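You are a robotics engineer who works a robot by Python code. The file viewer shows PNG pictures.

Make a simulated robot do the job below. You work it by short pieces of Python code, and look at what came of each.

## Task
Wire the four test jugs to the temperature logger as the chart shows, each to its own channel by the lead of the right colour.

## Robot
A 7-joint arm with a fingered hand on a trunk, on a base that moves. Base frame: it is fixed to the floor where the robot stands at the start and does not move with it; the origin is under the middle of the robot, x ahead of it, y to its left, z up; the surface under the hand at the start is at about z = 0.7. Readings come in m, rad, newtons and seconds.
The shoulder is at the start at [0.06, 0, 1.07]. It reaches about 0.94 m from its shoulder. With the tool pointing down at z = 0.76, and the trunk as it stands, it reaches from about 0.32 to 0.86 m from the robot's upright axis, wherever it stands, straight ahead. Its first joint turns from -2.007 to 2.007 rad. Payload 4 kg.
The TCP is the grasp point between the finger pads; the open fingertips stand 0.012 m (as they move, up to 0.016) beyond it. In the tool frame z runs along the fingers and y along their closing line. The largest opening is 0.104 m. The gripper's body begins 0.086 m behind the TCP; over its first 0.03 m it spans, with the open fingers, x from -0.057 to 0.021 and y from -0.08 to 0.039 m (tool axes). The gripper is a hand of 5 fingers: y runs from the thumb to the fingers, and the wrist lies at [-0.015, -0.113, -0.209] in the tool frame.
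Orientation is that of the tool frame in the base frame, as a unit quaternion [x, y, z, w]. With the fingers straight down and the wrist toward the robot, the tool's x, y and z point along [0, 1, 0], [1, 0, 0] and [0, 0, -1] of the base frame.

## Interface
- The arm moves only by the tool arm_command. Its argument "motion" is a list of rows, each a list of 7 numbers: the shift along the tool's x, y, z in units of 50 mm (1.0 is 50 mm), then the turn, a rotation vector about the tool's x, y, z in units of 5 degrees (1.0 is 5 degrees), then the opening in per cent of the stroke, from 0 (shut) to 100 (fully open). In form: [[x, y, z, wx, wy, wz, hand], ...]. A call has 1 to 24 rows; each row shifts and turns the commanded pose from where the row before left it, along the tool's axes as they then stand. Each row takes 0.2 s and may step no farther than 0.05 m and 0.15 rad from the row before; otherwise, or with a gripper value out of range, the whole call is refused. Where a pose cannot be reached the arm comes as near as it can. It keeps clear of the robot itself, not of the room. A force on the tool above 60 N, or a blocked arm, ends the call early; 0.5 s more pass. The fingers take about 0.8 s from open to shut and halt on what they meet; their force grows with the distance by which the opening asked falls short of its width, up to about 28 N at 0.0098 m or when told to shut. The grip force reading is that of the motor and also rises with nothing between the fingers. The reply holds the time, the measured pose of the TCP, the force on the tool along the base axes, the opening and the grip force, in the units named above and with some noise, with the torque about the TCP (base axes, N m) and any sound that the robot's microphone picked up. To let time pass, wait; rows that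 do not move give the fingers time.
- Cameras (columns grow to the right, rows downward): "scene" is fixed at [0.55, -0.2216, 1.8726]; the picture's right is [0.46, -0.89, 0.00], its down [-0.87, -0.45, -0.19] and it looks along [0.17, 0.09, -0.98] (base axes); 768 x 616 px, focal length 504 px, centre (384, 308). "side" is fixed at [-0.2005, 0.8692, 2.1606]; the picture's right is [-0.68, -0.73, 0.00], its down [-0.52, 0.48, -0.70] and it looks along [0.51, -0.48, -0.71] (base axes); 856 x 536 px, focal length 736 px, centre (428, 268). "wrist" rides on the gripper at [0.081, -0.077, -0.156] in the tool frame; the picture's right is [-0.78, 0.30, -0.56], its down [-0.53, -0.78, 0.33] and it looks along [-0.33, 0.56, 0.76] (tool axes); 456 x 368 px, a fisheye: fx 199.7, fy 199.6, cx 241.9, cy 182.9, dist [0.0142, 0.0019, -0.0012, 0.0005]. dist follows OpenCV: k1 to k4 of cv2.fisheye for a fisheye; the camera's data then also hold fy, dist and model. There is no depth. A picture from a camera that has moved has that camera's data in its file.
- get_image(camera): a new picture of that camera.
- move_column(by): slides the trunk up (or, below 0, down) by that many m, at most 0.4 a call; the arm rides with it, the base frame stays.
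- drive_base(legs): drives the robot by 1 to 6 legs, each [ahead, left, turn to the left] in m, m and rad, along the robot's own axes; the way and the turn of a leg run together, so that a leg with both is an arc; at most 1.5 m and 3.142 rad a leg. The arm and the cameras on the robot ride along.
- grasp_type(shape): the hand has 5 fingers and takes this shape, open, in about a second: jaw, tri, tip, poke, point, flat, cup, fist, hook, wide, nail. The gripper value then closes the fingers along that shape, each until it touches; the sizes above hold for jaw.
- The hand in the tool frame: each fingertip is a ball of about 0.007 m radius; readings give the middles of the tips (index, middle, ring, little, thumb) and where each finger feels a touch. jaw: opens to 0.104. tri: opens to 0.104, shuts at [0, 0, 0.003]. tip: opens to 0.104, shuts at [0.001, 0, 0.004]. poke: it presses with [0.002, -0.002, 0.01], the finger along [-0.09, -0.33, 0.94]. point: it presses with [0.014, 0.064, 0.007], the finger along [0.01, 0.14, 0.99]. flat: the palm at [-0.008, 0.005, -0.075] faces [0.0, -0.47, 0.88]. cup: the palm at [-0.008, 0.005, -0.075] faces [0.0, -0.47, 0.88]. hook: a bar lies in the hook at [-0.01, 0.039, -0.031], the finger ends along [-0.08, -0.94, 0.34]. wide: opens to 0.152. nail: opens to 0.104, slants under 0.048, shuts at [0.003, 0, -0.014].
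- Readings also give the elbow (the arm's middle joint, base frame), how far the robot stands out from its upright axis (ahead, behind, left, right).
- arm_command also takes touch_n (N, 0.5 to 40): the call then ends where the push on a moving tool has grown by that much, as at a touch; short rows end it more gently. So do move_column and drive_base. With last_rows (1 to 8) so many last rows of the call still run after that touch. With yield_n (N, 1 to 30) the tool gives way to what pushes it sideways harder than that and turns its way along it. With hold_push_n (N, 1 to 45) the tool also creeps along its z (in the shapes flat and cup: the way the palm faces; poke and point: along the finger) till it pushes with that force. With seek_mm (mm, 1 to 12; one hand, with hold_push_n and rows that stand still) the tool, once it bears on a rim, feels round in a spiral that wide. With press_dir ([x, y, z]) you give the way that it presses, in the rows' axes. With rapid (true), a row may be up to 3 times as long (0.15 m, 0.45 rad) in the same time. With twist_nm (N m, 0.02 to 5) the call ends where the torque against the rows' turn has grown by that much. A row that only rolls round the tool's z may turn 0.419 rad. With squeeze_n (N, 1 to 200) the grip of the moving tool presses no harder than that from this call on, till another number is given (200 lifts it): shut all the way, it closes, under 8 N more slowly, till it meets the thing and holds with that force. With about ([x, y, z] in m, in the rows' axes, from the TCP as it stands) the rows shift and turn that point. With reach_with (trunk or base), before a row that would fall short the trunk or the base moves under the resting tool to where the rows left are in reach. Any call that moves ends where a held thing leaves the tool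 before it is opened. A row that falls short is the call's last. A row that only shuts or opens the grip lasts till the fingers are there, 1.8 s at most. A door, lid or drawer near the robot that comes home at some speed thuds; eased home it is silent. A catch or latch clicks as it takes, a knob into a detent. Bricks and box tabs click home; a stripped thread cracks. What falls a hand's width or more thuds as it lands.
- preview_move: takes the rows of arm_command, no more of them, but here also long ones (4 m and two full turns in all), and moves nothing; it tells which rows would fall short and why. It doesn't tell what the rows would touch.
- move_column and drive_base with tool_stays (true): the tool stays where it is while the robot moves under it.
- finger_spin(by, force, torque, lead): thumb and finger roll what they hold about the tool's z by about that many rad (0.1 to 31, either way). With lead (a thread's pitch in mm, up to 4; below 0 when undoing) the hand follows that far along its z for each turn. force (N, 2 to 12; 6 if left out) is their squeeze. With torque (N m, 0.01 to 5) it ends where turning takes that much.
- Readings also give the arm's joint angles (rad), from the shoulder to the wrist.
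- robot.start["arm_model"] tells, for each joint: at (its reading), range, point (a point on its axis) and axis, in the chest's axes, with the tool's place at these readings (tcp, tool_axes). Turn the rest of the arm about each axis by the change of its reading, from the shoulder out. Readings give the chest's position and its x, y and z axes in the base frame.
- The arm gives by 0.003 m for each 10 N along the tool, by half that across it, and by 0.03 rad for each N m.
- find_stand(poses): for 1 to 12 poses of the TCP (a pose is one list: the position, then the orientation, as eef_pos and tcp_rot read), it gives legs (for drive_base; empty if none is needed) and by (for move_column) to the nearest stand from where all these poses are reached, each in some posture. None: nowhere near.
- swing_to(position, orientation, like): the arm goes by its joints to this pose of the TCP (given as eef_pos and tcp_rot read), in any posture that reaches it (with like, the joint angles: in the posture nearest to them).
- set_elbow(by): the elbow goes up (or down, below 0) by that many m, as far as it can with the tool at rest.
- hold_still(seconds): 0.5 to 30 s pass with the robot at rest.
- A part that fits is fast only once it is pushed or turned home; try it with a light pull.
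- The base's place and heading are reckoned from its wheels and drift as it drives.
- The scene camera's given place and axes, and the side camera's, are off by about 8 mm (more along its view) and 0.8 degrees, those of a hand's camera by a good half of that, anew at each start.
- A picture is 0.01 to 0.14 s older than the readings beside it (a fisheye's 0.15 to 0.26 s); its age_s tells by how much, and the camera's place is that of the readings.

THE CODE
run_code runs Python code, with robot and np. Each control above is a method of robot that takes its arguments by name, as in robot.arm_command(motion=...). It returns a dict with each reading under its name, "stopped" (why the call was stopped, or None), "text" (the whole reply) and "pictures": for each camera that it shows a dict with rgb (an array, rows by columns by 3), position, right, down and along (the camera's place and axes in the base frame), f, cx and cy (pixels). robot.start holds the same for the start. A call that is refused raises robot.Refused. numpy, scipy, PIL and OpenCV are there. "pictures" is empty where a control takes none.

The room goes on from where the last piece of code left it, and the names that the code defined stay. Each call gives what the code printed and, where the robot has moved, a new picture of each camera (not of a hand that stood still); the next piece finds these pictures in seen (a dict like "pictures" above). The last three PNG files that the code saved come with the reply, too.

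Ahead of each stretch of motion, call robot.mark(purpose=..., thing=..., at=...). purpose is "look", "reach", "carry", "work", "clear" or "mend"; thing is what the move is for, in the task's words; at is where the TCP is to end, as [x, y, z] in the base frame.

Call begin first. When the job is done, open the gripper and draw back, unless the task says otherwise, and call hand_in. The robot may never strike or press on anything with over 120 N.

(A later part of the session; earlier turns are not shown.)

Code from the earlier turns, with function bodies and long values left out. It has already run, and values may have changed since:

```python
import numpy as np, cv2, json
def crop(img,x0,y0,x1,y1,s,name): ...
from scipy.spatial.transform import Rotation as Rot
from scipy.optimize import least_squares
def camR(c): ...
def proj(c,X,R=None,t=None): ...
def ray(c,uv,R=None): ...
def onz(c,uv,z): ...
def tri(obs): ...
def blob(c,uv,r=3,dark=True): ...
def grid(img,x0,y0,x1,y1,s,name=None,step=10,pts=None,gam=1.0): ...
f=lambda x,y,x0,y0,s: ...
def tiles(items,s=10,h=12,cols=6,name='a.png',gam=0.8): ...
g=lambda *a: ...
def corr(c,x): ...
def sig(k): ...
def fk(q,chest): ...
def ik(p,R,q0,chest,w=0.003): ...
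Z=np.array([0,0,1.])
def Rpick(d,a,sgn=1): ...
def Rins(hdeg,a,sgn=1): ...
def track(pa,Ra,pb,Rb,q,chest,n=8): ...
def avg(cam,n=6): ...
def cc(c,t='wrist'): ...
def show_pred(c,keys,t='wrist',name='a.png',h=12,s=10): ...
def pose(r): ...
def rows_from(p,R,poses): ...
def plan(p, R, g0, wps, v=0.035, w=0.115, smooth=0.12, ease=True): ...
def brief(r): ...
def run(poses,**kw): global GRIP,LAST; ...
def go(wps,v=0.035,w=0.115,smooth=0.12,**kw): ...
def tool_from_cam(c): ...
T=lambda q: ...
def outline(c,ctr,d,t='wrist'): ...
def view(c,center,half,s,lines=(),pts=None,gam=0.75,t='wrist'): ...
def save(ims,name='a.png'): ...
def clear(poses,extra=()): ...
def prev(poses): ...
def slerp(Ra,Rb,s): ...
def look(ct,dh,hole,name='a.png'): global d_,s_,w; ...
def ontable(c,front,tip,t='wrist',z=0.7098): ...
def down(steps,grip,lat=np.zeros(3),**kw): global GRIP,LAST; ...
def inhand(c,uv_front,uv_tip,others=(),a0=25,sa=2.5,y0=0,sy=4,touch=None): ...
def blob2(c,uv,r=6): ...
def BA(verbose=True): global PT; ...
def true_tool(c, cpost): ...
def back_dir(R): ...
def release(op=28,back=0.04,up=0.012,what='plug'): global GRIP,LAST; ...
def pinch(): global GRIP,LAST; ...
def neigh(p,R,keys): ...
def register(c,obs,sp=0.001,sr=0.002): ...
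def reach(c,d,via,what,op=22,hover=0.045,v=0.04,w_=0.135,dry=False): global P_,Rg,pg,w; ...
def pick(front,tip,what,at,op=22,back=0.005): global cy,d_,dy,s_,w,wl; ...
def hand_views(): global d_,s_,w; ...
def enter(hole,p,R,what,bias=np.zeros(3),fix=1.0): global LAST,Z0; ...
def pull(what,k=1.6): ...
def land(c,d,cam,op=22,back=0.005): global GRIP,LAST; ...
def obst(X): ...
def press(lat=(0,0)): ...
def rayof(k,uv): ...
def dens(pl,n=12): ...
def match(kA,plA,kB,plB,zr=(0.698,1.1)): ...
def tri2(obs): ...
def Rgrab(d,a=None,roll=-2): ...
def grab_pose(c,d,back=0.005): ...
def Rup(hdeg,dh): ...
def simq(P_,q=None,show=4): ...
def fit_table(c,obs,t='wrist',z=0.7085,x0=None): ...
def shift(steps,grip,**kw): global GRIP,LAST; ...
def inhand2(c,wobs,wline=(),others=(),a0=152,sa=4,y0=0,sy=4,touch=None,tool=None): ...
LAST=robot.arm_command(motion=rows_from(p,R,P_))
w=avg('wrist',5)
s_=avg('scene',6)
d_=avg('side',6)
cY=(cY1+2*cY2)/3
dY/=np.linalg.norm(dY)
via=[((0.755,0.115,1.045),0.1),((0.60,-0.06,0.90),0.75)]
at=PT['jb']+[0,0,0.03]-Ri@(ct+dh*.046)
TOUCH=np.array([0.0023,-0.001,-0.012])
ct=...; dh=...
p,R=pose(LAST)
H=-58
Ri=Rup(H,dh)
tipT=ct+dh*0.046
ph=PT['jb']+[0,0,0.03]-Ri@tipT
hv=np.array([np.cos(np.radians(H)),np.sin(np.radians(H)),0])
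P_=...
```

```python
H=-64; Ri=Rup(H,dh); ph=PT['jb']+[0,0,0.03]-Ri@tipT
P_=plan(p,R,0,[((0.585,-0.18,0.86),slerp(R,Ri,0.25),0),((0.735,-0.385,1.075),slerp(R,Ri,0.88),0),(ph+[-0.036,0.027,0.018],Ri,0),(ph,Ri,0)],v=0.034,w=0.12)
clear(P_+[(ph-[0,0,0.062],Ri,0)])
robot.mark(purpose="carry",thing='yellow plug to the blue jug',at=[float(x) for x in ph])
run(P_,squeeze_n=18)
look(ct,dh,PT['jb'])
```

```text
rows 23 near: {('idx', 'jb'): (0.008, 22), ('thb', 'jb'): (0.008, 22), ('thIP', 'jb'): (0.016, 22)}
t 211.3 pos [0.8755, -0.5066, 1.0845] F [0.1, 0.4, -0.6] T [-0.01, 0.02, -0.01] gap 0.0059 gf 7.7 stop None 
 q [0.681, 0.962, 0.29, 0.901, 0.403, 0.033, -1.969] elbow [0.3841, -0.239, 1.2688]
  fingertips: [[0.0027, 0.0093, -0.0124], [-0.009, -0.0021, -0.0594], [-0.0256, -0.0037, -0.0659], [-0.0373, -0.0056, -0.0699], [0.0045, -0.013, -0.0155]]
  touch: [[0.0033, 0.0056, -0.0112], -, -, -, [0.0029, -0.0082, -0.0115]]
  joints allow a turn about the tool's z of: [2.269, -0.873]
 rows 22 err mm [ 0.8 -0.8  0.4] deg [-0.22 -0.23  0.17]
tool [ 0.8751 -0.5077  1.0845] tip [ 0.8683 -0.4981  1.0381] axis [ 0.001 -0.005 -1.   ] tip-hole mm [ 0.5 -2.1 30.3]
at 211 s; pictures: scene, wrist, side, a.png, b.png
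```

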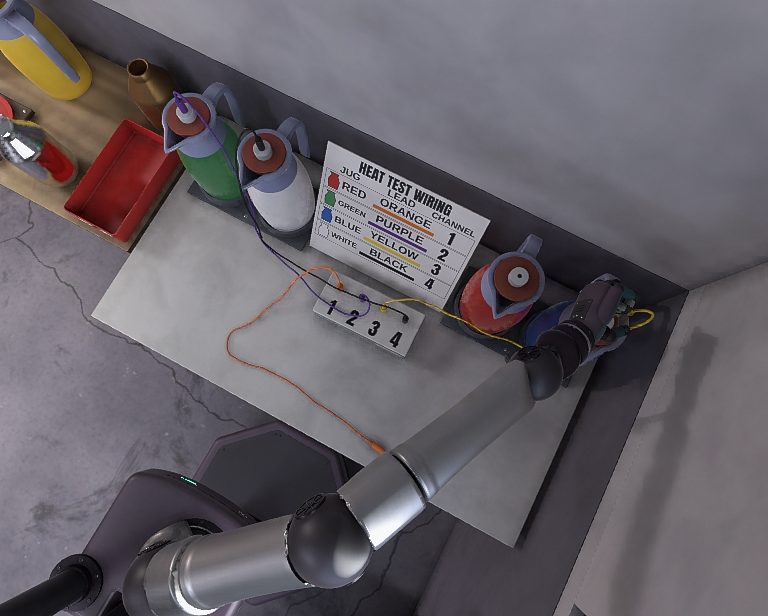

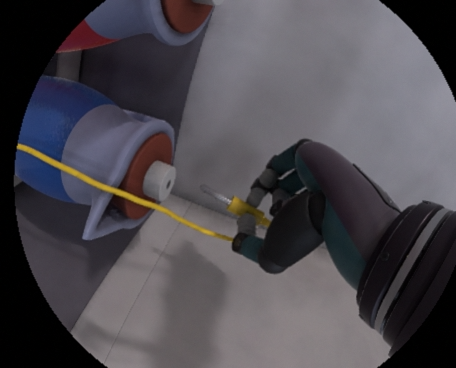

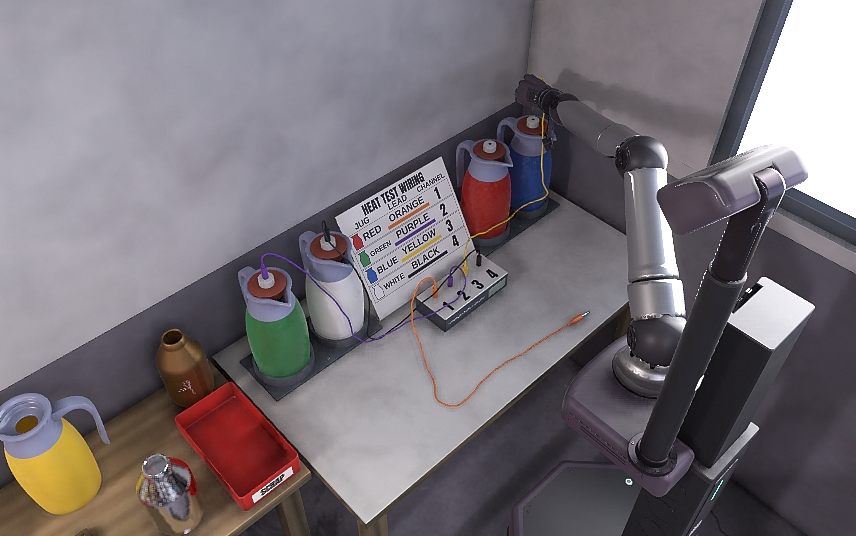

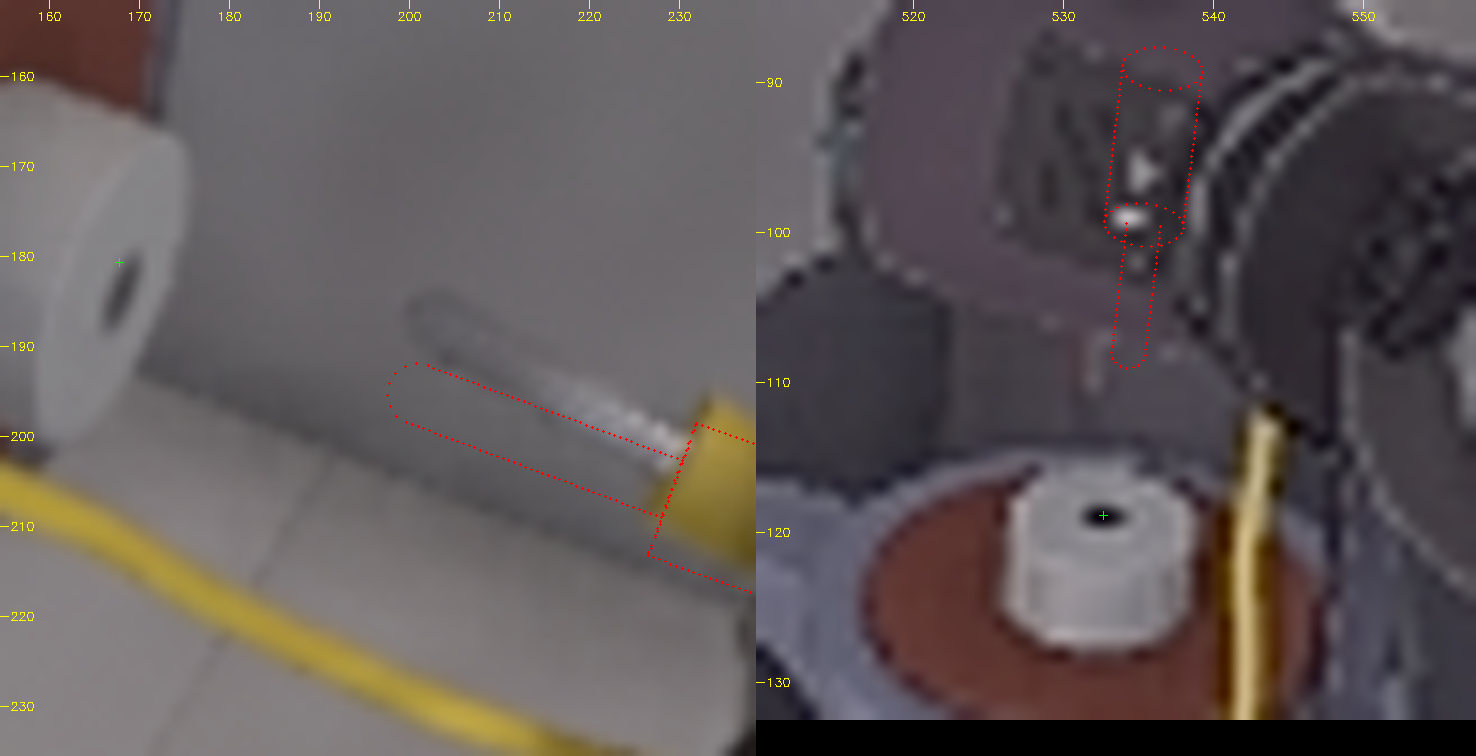

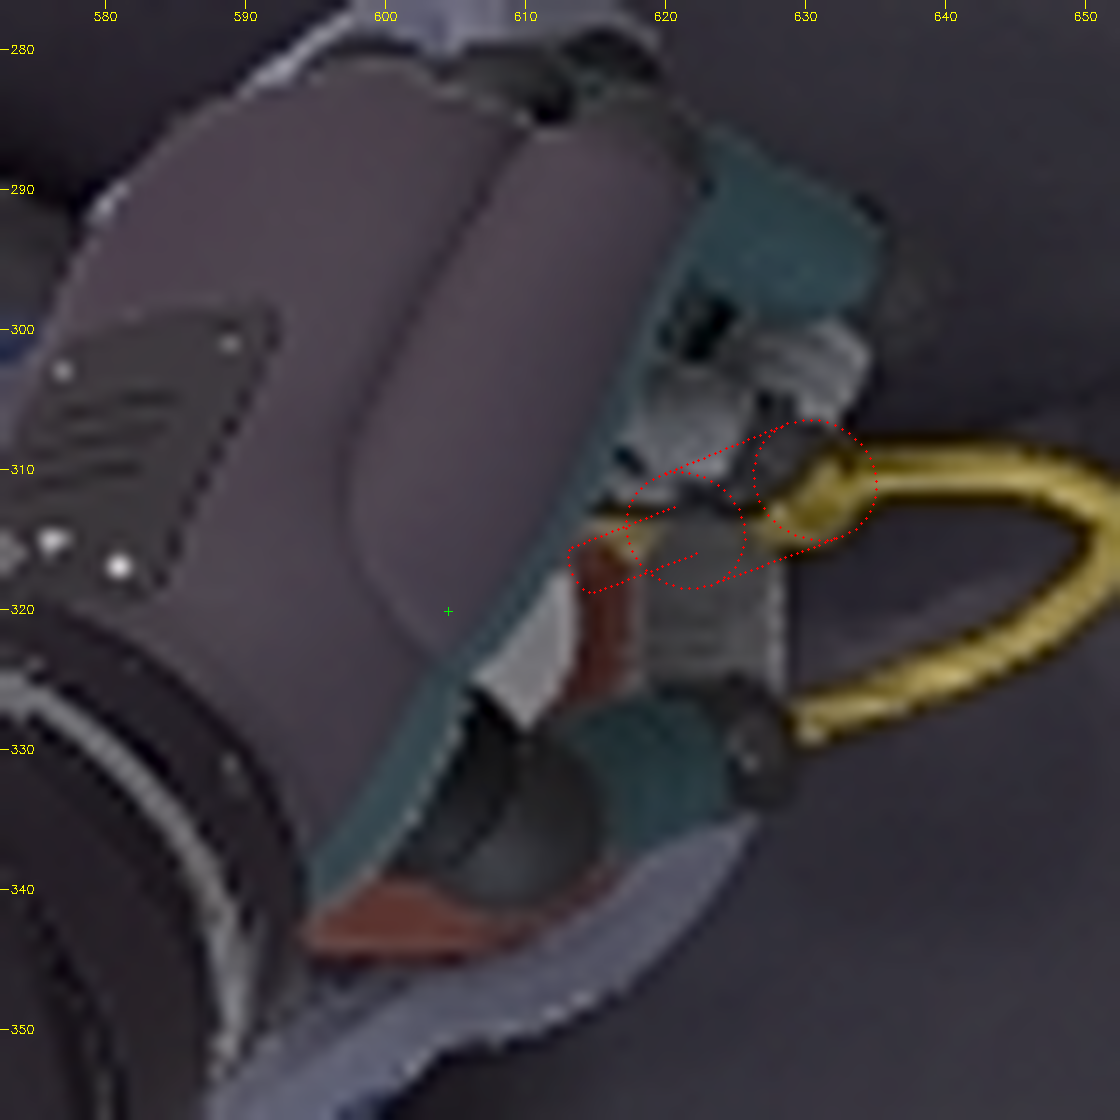

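```python
w=avg('wrist',10); d_=avg('side',10); s_=avg('scene',10)
save([grid(w['rgb'],190,165,280,240,16,gam=0.6,step=5)],'a.png')
save([grid(d_['rgb'],520,98,550,128,28,gam=0.6,step=2),grid(s_['rgb'],605,295,660,340,18,gam=0.6,step=5)],'b.png')
print(blob2(w,(168,184),5),proj(cc(w),PT['jb']),proj(cc(w),PT['jr']))
save([grid(w['rgb'],130,0,250,230,5,gam=0.6)],'c.png')
```

```text
[168.50132283 184.35483698] [[167.74430067 180.63958238]] [[222.21137992 -18.22308224]]
at 211 s; pictures: a.png, b.png, c.png
```

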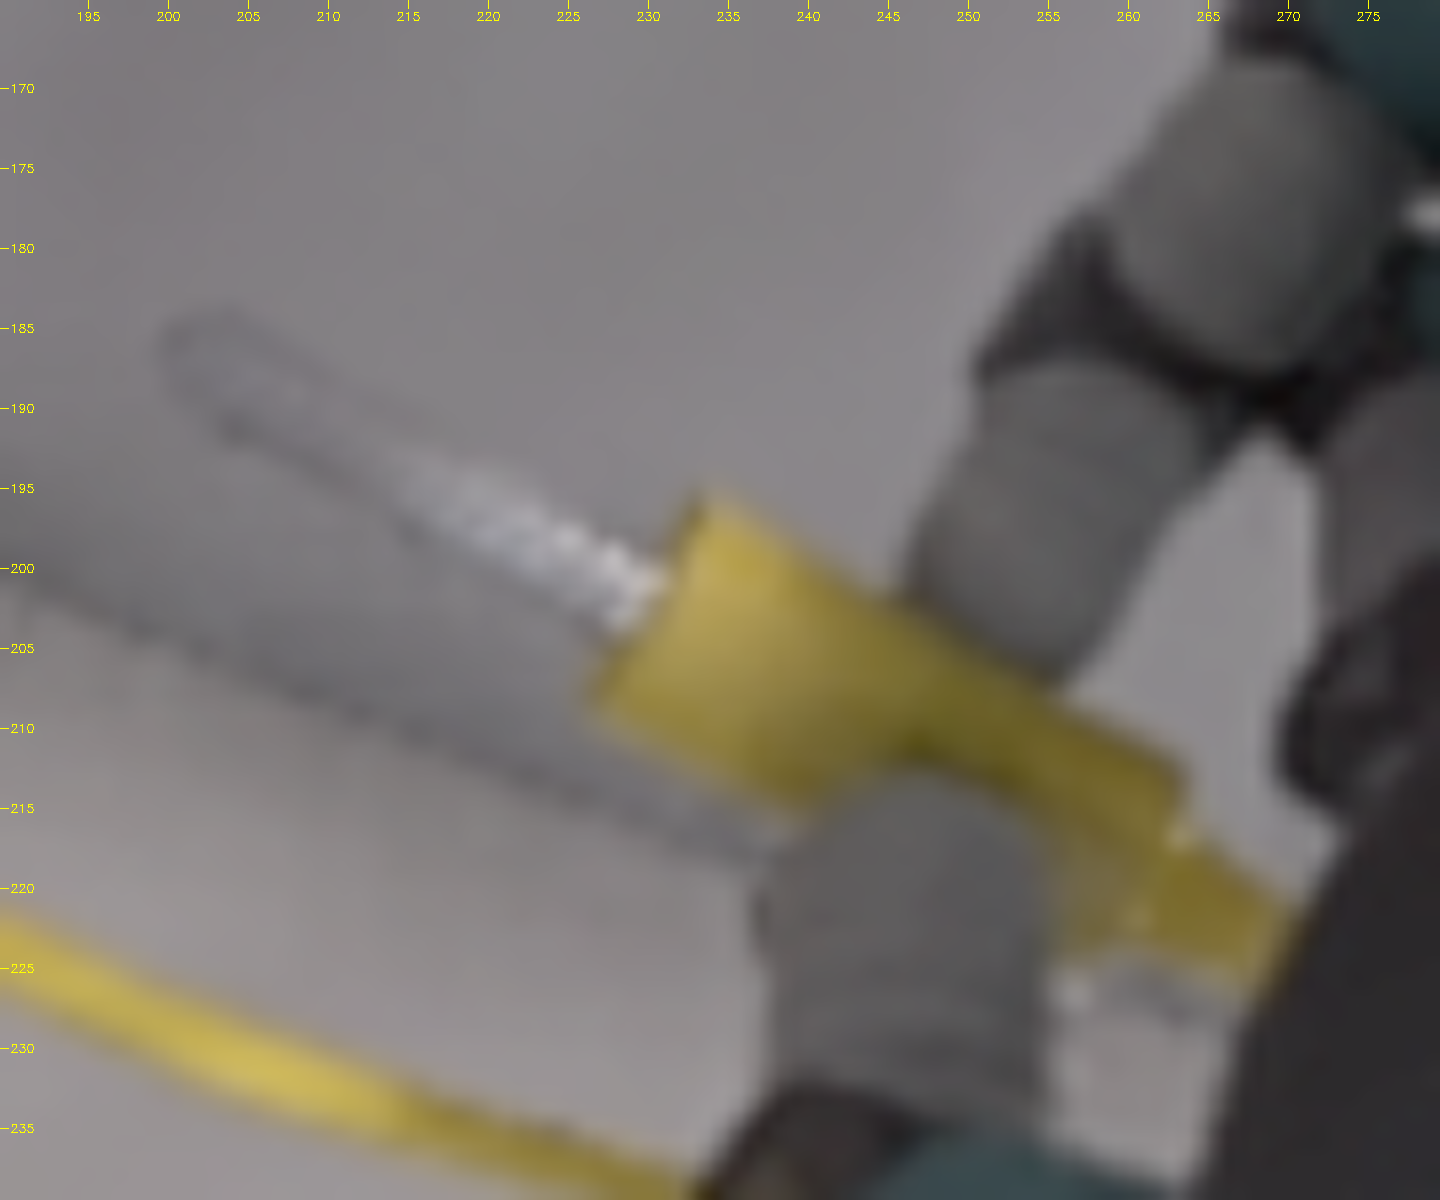

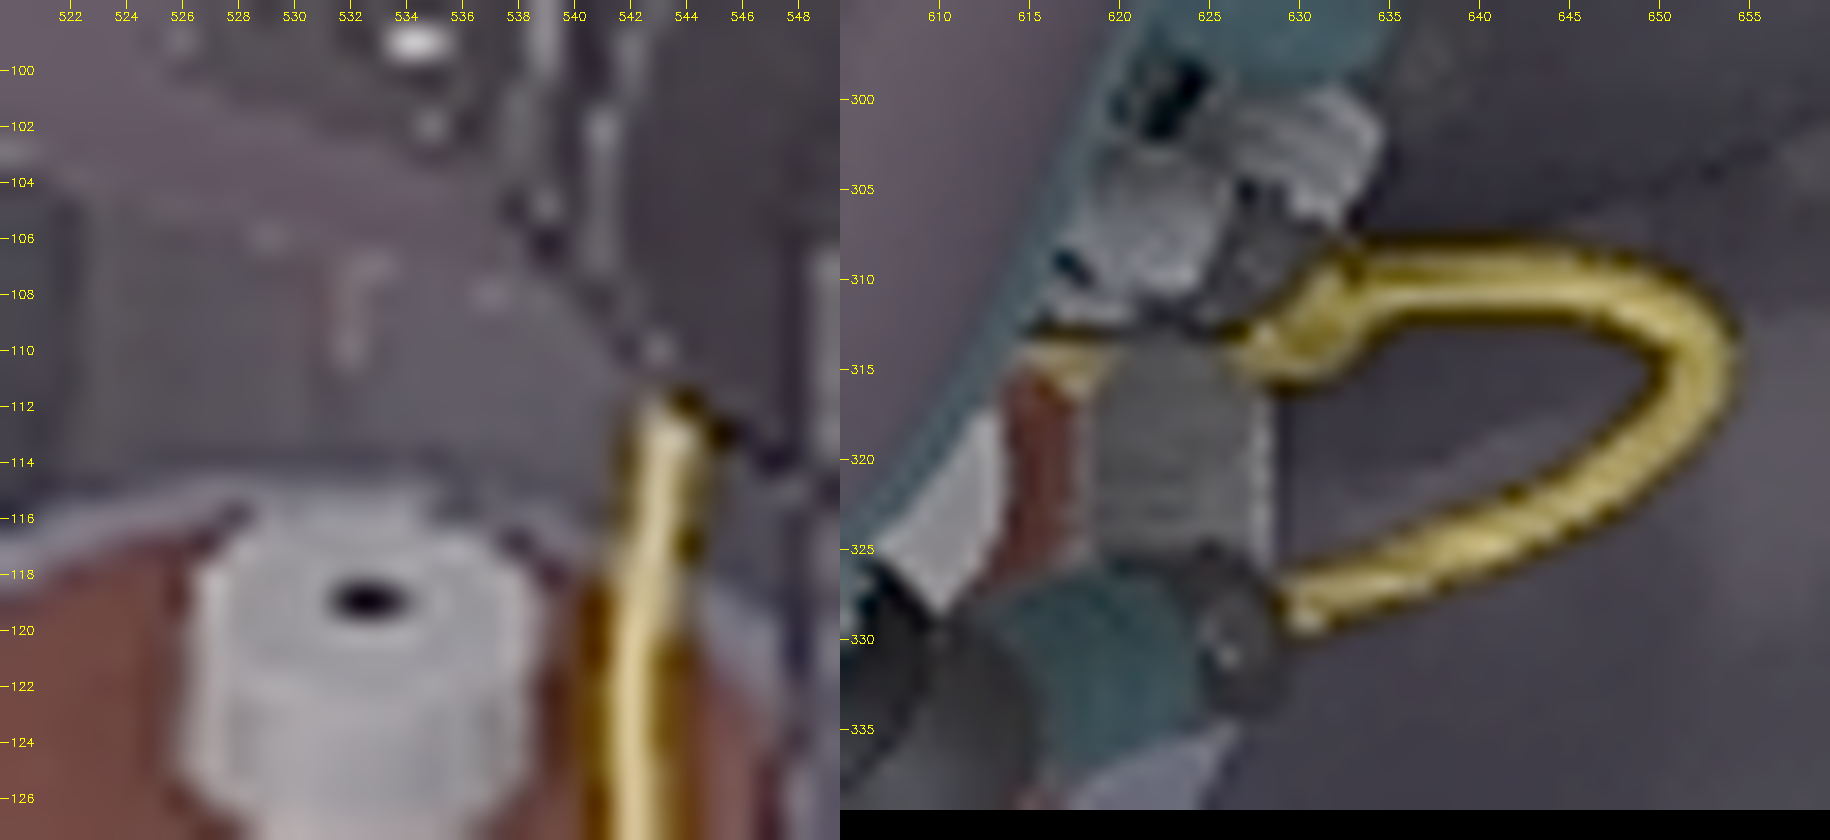

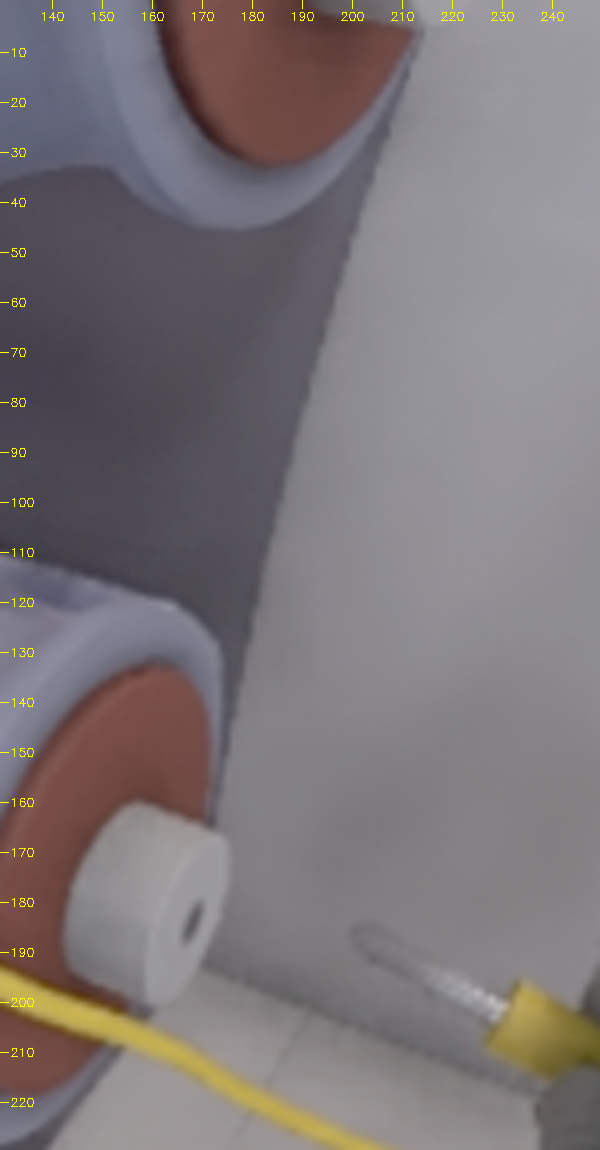

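```python
def joint(hole,wh,wobs,others,a0=18,sa=6,y0=3,sy=6,touch=None,edge=None,sp=0.0022):
    T=TOUCH if touch is None else np.array(touch)
    pc,Rc=tool_from_cam(w); k=cc(w)
    def model(x):
        d=np.array([np.cos(x[3])*np.cos(x[4]),np.sin(x[4]),np.sin(x[3])*np.cos(x[4])])
        return x[:3],d,pc+x[5:8],Rot.from_rotvec(x[8:11]).as_matrix()@Rc
    def res(x):
        ct,d,p,R=model(x); r=[]
        r.append((proj(k,pc+np.array([ct+d*s for s in wobs])@Rc.T)-np.array(list(wobs.values()))).ravel()/0.35)
        r.append((proj(k,pc+Rc@(R.T@(hole-p)))[0]-wh)/0.3)
        o=T-ct; o=o-d*(o@d); r+=[o/0.0008,[(x[3]-np.radians(a0))/np.radians(sa),(x[4]-np.radians(y0))/np.radians(sy)],x[5:8]/np.array([sp,sp,0.0012]),x[8:11]/0.004]
        if edge is not None:
            v=pc+Rc@(ct+d*.016)-np.array(k['position']); r.append([((Rc@d)@v/np.linalg.norm(v)-edge[0])/edge[1]])
        for t,cam,ob_,sg,bias in others:
            r.append((proj(cc(cam,t),p+np.array([ct+d*s for s in ob_])@R.T)+bias-np.array(list(ob_.values()))).ravel()/sg)
        return np.concatenate(r)
    s=least_squares(res,list(T)+[np.radians(a0),np.radians(y0)]+[0]*6,x_scale=[.001]*3+[.02]*2+[.001]*3+[.004]*3); ct,d,p,R=model(s.x)
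    tf=lambda x:(lambda m:m[2]+m[3]@(m[0]+m[1]*.046))(model(x))
    J=np.array([(tf(s.x+e*1e-6)-tf(s.x))/1e-6 for e in np.eye(11)]).T; Cv=J@np.linalg.inv(s.jac.T@s.jac)@J.T
    print('ctr',np.round(ct*1000,1),'a',round(np.degrees(s.x[3]),1),'ytilt',round(np.degrees(s.x[4]),1),'dp',np.round(s.x[5:8]*1000,1),'tip-hole',np.round((tf(s.x)-hole)*1000,1),'sd',np.round(np.sqrt(np.diag(Cv))*1000,1),'axis',np.round(R@d,3),'\nres',np.round(s.fun,1))
    return ct,d,p,R
st=robot.start['pictures']
bd=blob2(d_,(532.6,119),3)-proj(cc(d_,'side'),PT['jb'])[0]; print('side bias',bd)
sc0=dict(s_); sc0['fl']=st['scene']['rgb'].astype(float); bs=blob2(sc0,(604.4,320.2),4)-proj(cc(s_,'scene'),PT['jb'])[0]; print('scene bias',bs)
wh=blob2(w,(168,184),5)
wob={-0.016:(260.3,218.7),0.016:(229.8,202.0),0.046:(199.6,185.3)}
r1=joint(PT['jb'],wh,wob,[('side',d_,{0.046:(531.8,110.8)},0.4,bd)],touch=[0.0031,-0.0013,-0.012],edge=(-0.02,0.05))
r2=joint(PT['jb'],wh,wob,[('side',d_,{0.046:(531.8,110.8)},0.4,bd),('scene',s_,{-0.016:(630.3,312.0),0.016:(618.7,312.6)},0.6,bs)],touch=[0.0031,-0.0013,-0.012],edge=(-0.02,0.05))
ct2,dh2,p,R=r2; c=p+R@ct2; d=R@dh2
fl=s_['fl']; yel=np.clip((fl[...,0]+fl[...,1])/2-fl[...,2],0,None); Y=dict(s_); Y['rgb']=np.repeat(np.clip(yel*3,0,255).astype(np.uint8)[...,None],3,2)
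save([view(s_,c,18,26,outline(s_,c,d,'scene'),t='scene',gam=0.55),view(Y,c,18,26,outline(s_,c,d,'scene'),t='scene')],'a.png')
pc,Rc=tool_from_cam(w)
save([view(w,c+d*.015,42,11,outline(w,pc+Rc@ct2,Rc@dh2),gam=0.6),view(d_,c+d*.05,16,26,outline(d_,c,d,'side'),t='side',gam=0.6)],'b.png')
```

```text
side bias [0.09584428 0.11266976]
scene bias [ 0.00153881 -0.06130867]
ctr [  6.2  -1.1 -11. ] a 15.0 ytilt 4.6 dp [-0.3  3.5 -1.1] tip-hole [ 2.   9.7 28.6] sd [1.5 1.2 0.6] axis [ 0.033  0.156 -0.987] 
res [ 0.9  0.1 -1.  -0.   0.2  0.5 -0.2 -0.8  0.1  0.1 -0.3 -0.5  0.3 -0.1
  1.6 -0.9  0.4 -0.2  0.  -1.1 -2.3  0.8]
ctr [  6.1  -1.2 -10.8] a 14.9 ytilt 4.8 dp [ 0.5  2.2 -1.5] tip-hole [ 3.1  8.5 28.2] sd [1.1 0.9 0.5] axis [ 0.037  0.162 -0.986] 
res [ 0.6  0.7 -1.1  0.3  0.3  0.6  0.1 -1.7  0.1  0.2 -0.5 -0.5  0.3  0.2
  1.  -1.3  1.2 -0.8 -0.  -1.1 -2.3  0.2 -0.8 -2.  -1.1 -0.6]
at 211 s; pictures: a.png, b.png
```

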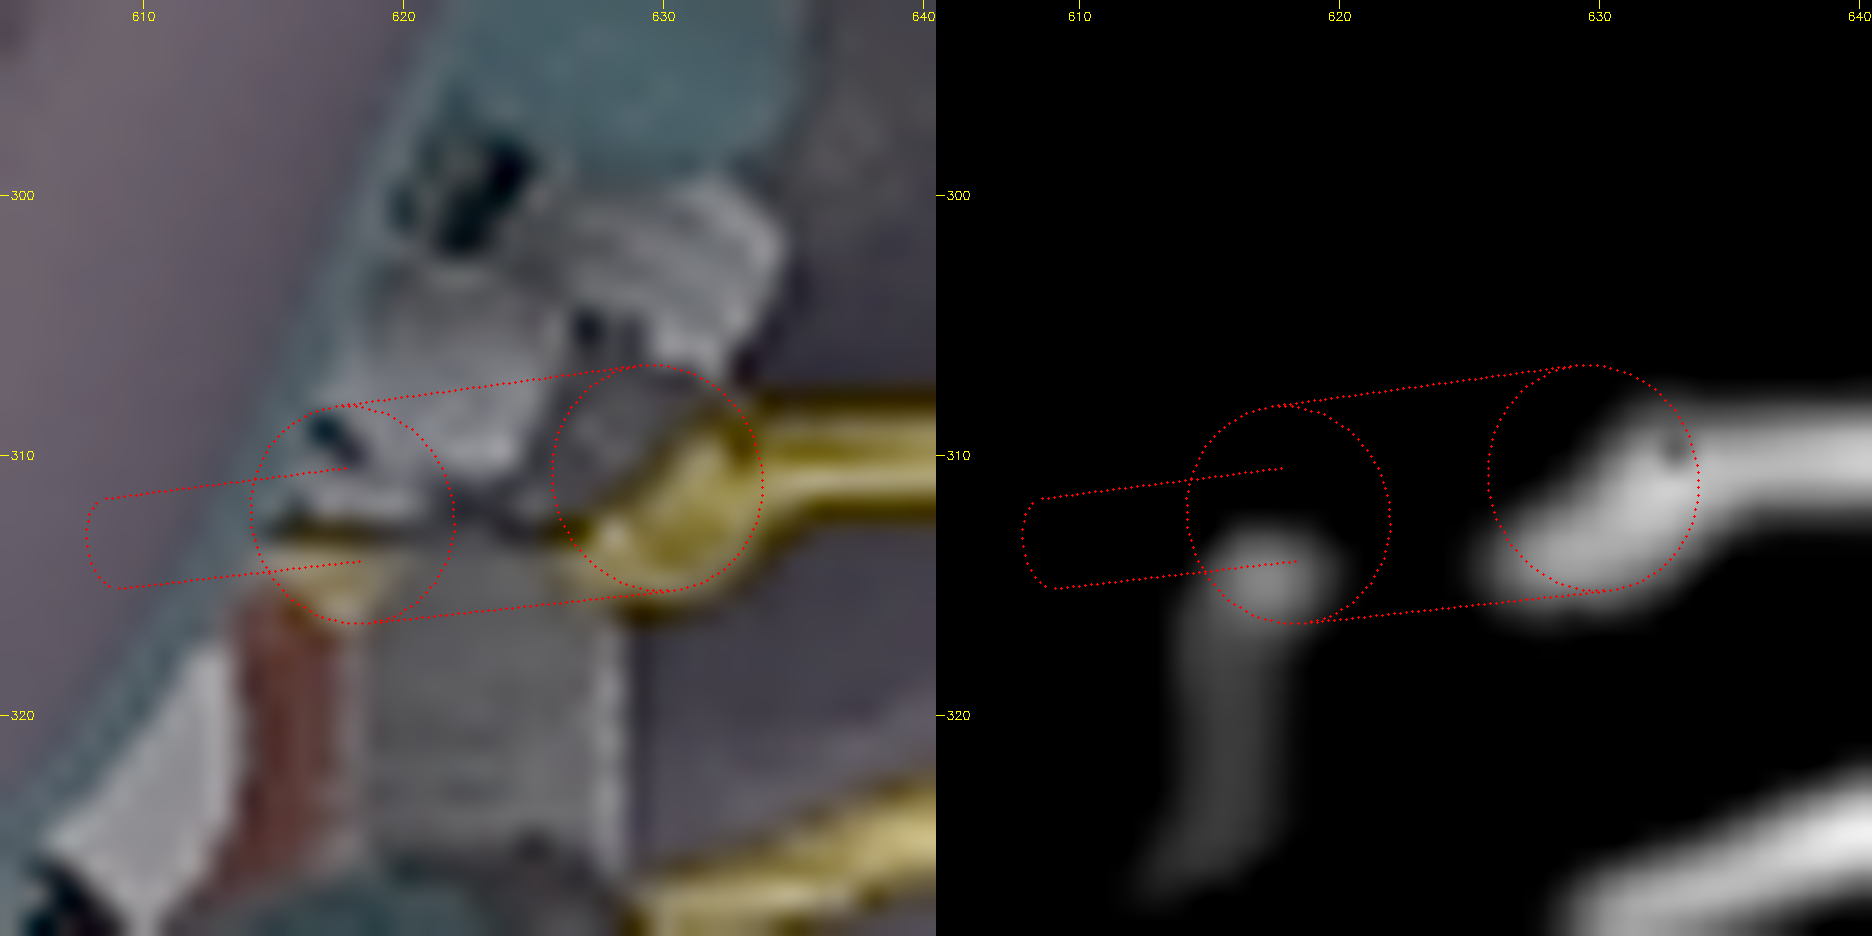

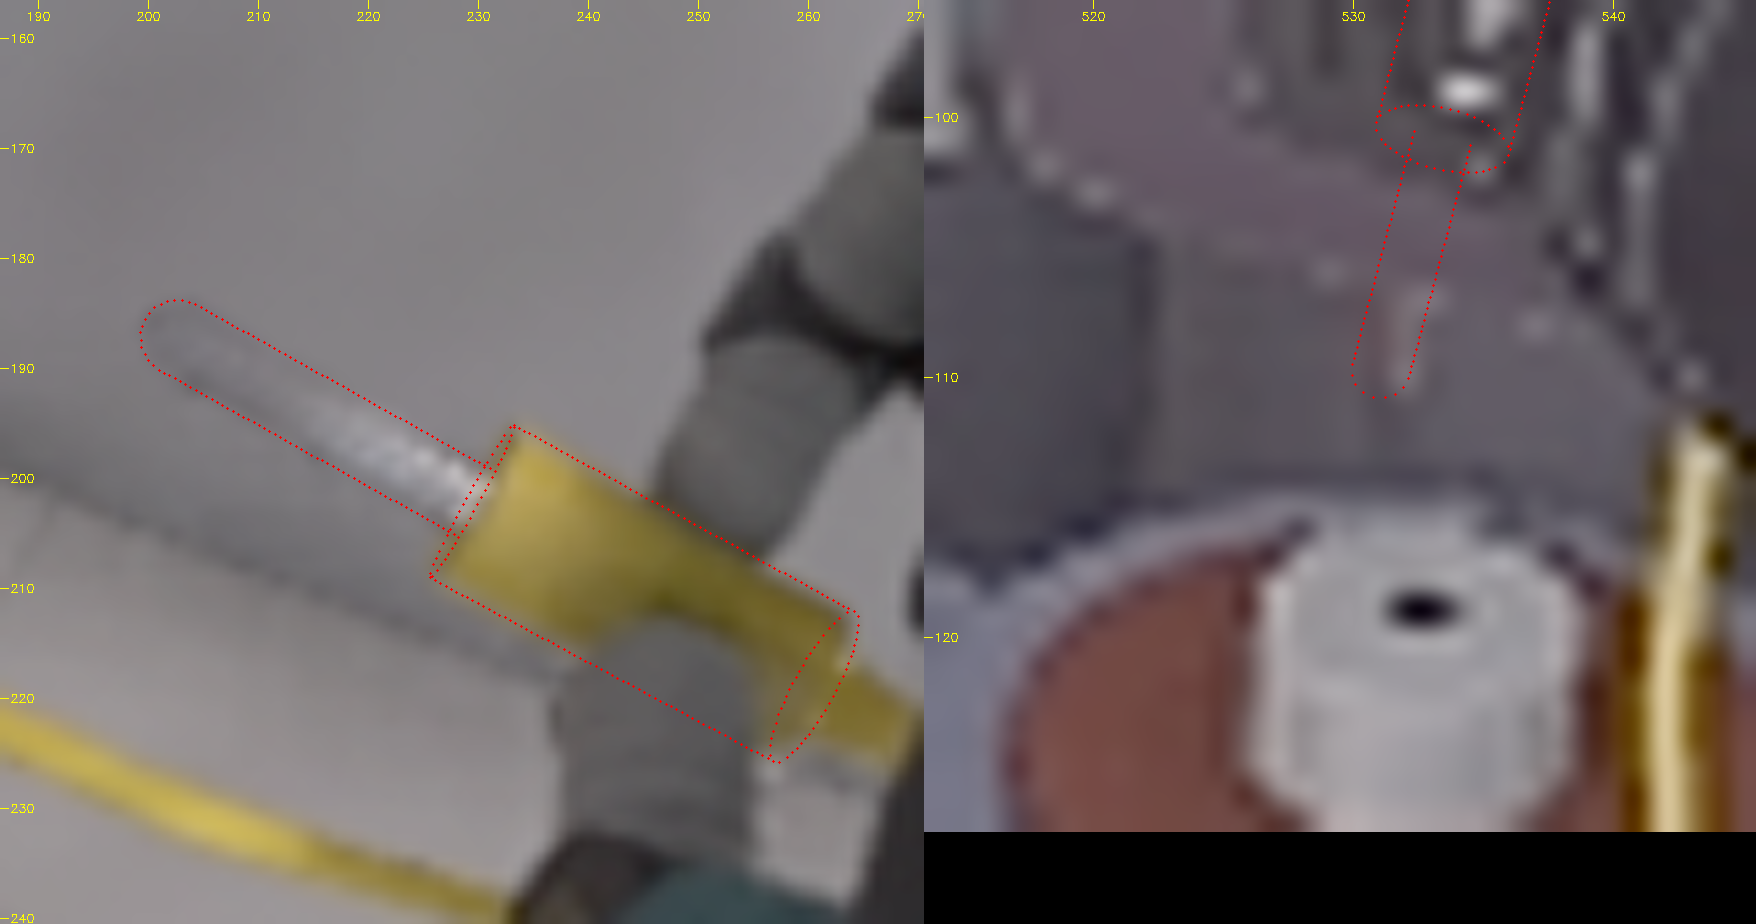

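```python
ct,dh,p,R=joint(PT['jb'],wh,wob,[('side',d_,{0.046:(531.25,110.8)},0.4,bd),('scene',s_,{-0.016:(630.1,311.4),0.016:(618.3,312.3)},0.5,bs)],touch=[0.0031,-0.0013,-0.012],edge=(-0.02,0.05))
tipT=ct+dh*.046; tip=p+R@tipT
Ri=Rot.from_rotvec(np.cross(R@dh,-Z)*0.92).as_matrix()@R
tg=PT['jb']+[0,0,0.009]
P_=[]
for u,v in zip((0.2,0.5,0.8,0.95,1),(0.12,0.35,0.65,0.88,1)):
    Ru=slerp(R,Ri,u); t=tip+(tg-tip)*np.array([u,u,v]); P_.append((t-Ru@tipT,Ru,0))
clear(P_+[(P_[-1][0]-[0,0,0.041],Ri,0)])
robot.mark(purpose="carry",thing='yellow plug to the blue jug',at=[float(x) for x in P_[-1][0]])
off_reg=p-tool_from_cam(w)[0]; dR_reg=R@tool_from_cam(w)[1].T
LAST=robot.arm_command(motion=rows_from(p,R,P_)); brief(LAST)
def look2(hole,n=8):
    global w,d_,s_
    w=avg('wrist',n); d_=avg('side',n); s_=avg('scene',n)
    pc,Rc=tool_from_cam(w); p=pc+off_reg; R=dR_reg@Rc; c=p+R@ct; d=R@dh
    print('tip-hole',np.round((c+d*.046-hole)*1000,1),'axis',np.round(d,3))
    hw=pc+Rc@(R.T@(hole-p))
    save([view(w,c+d*.025,45,14,outline(w,pc+Rc@ct,Rc@dh),[hw],gam=0.6)],'a.png')
    save([view(d_,c+d*.04,16,26,outline(d_,c,d,'side'),[hole],t='side',gam=0.6),view(s_,c,20,22,outline(s_,c,d,'scene'),[hole],t='scene',gam=0.55)],'b.png')
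look2(PT['jb'])
```

```text
ctr [  6.1  -1.2 -10.8] a 15.0 ytilt 4.9 dp [ 0.7  2.3 -1.6] tip-hole [ 3.4  8.5 28.2] sd [1.  0.8 0.5] axis [ 0.04   0.16  -0.986] 
res [ 0.6  0.6 -1.1  0.1  0.4  0.3 -0.  -1.3  0.1  0.2 -0.5 -0.5  0.3  0.3
  1.  -1.3  1.  -0.6 -0.  -1.  -1.1  0.2 -0.7 -1.4 -0.5 -0.4]
rows 6 near: {('idx', 'jb'): (0.007, 5), ('thb', 'jb'): (0.01, 5), ('thIP', 'jb'): (0.018, 5)}
t 212.6 pos [0.8731, -0.5057, 1.0676] F [-0.2, 0.0, 0.0] T [-0.01, -0.01, -0.04] gap 0.0059 gf 7.8 stop None 
 q [0.663, 0.974, 0.276, 0.958, 0.325, -0.079, -2.025] elbow [0.3863, -0.2391, 1.2654]
  fingertips: [[0.0027, 0.0093, -0.0124], [-0.009, -0.0021, -0.0594], [-0.0256, -0.0037, -0.0659], [-0.0373, -0.0056, -0.0699], [0.0027, -0.0134, -0.014]]
  touch: [[0.0015, 0.0055, -0.011], -, -, -, [0.0027, -0.008, -0.0113]]
  joints allow a turn about the tool's z of: [2.269, -1.047]
tip-hole [-0.2  1.5  9.5] axis [-0.     0.015 -1.   ]
at 213 s; pictures: scene, wrist, side, a.png, b.png
```

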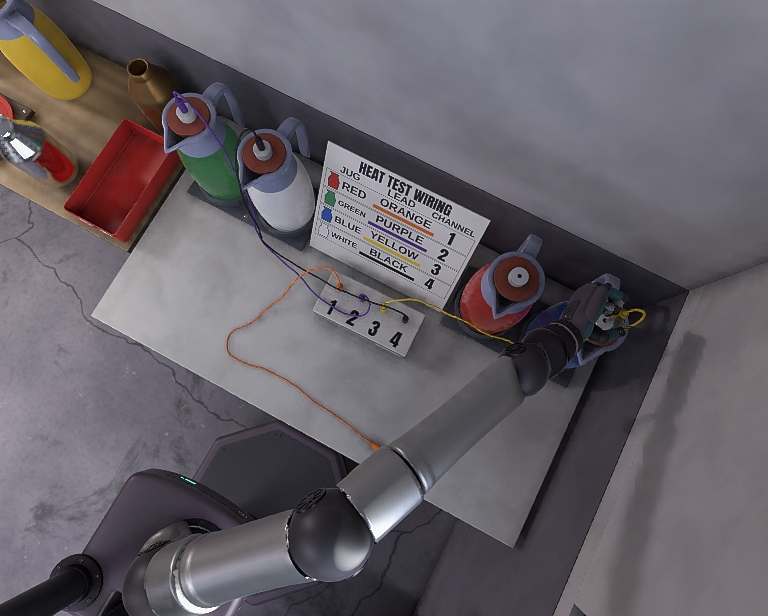

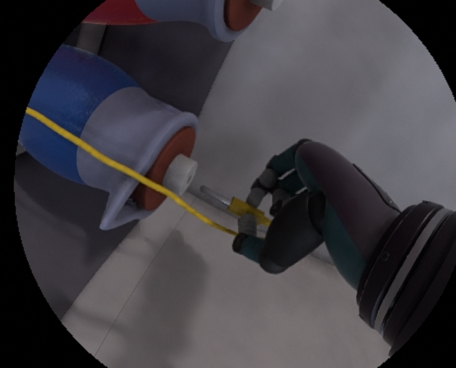

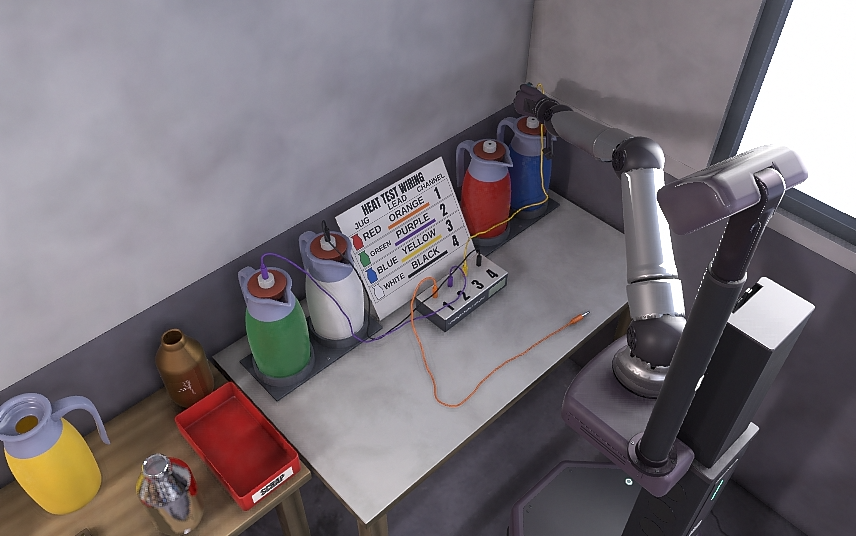

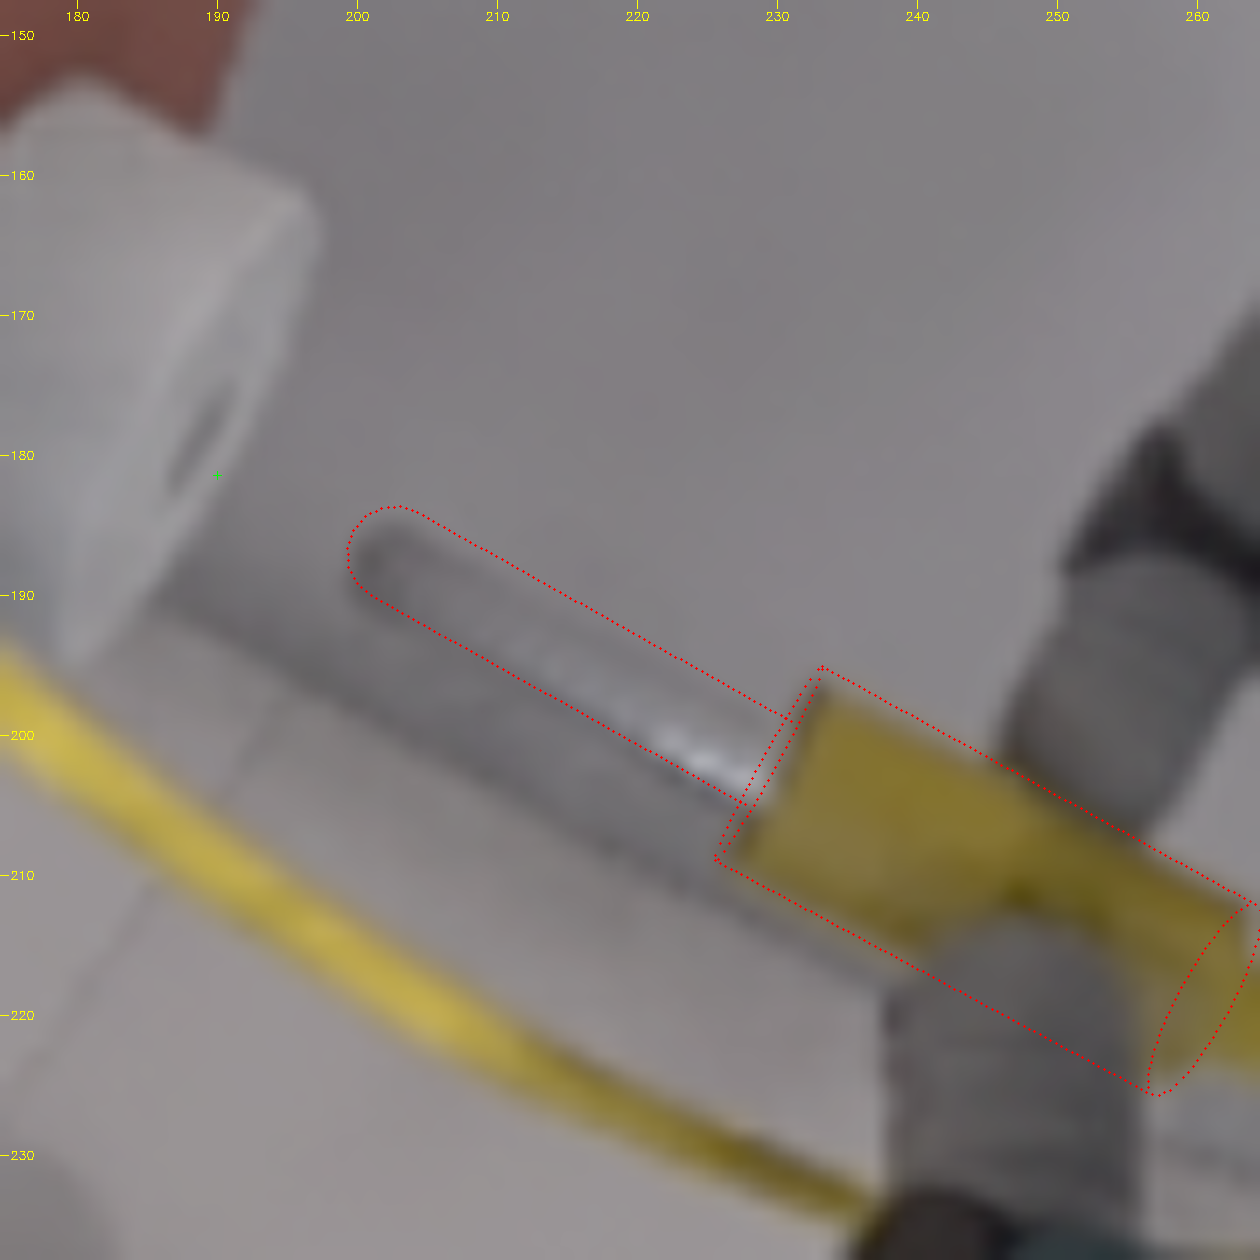

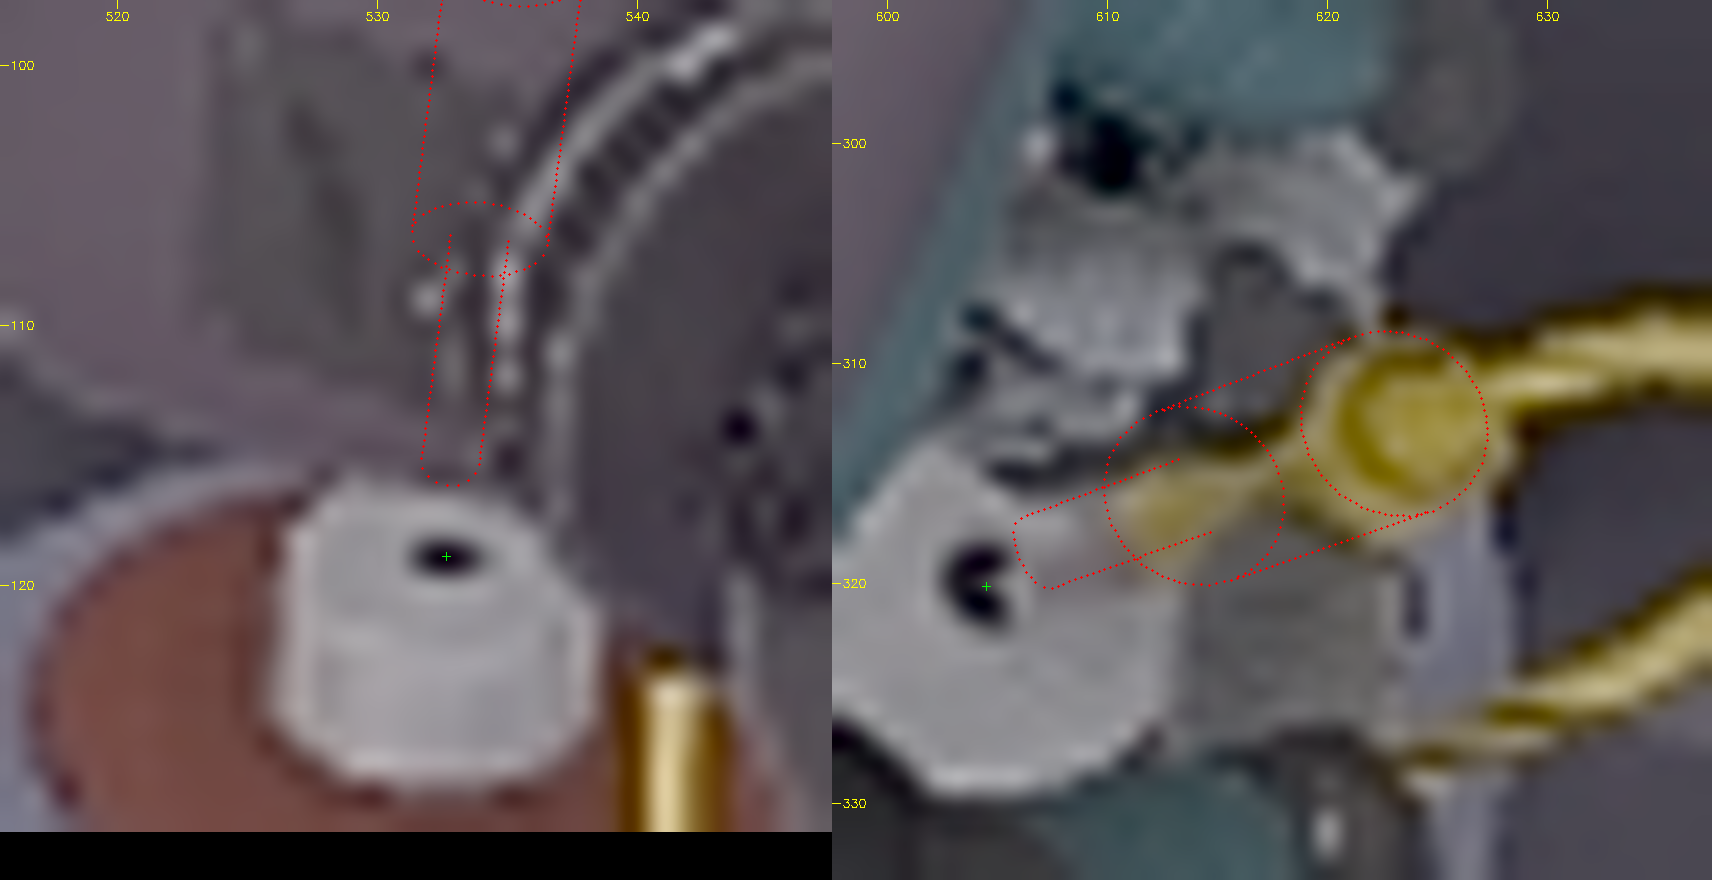

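```python
wh=blob2(w,(189,178.6),5); print(wh)
wob={-0.016:(260.3,218.5),0.016:(229.8,202.4),0.046:(199.8,186.0)}
ct,dh,p,R=joint(PT['jb'],wh,wob,[('scene',s_,{-0.016:(622.9,313.8),0.043:(606.7,319.3)},0.35,bs)],a0=15,sa=2.5,y0=4.5,sy=2.5,touch=[0.0026,-0.0013,-0.0117],edge=(-0.04,0.05),sp=0.003)
c=p+R@ct; d=R@dh
save([grid(s_['rgb'],596,306,630,328,40,gam=0.7,step=2,pts=proj(cc(s_,'scene'),np.array([c-d*.016,c+d*.016,c+d*.043,PT['jb']+[0,0,0.012]])))],'a.png')
```

```text
[191.76067568 184.24464056]
ctr [  5.7  -1.1 -10.1] a 15.3 ytilt 4.7 dp [ 0.5  3.1 -3.8] tip-hole [0.1 1.5 7.4] sd [0.6 0.5 0.4] axis [ 0.    0.01 -1.  ] 
res [ 0.4  1.8 -1.3  0.3 -0.3  0.5  0.5 -2.7  0.2  0.1 -0.9  0.1  0.1  0.2
  1.  -3.2  1.5 -1.1  0.  -0.5 -1.5 -3.  -1.  -1.8]
at 213 s; pictures: a.png
```

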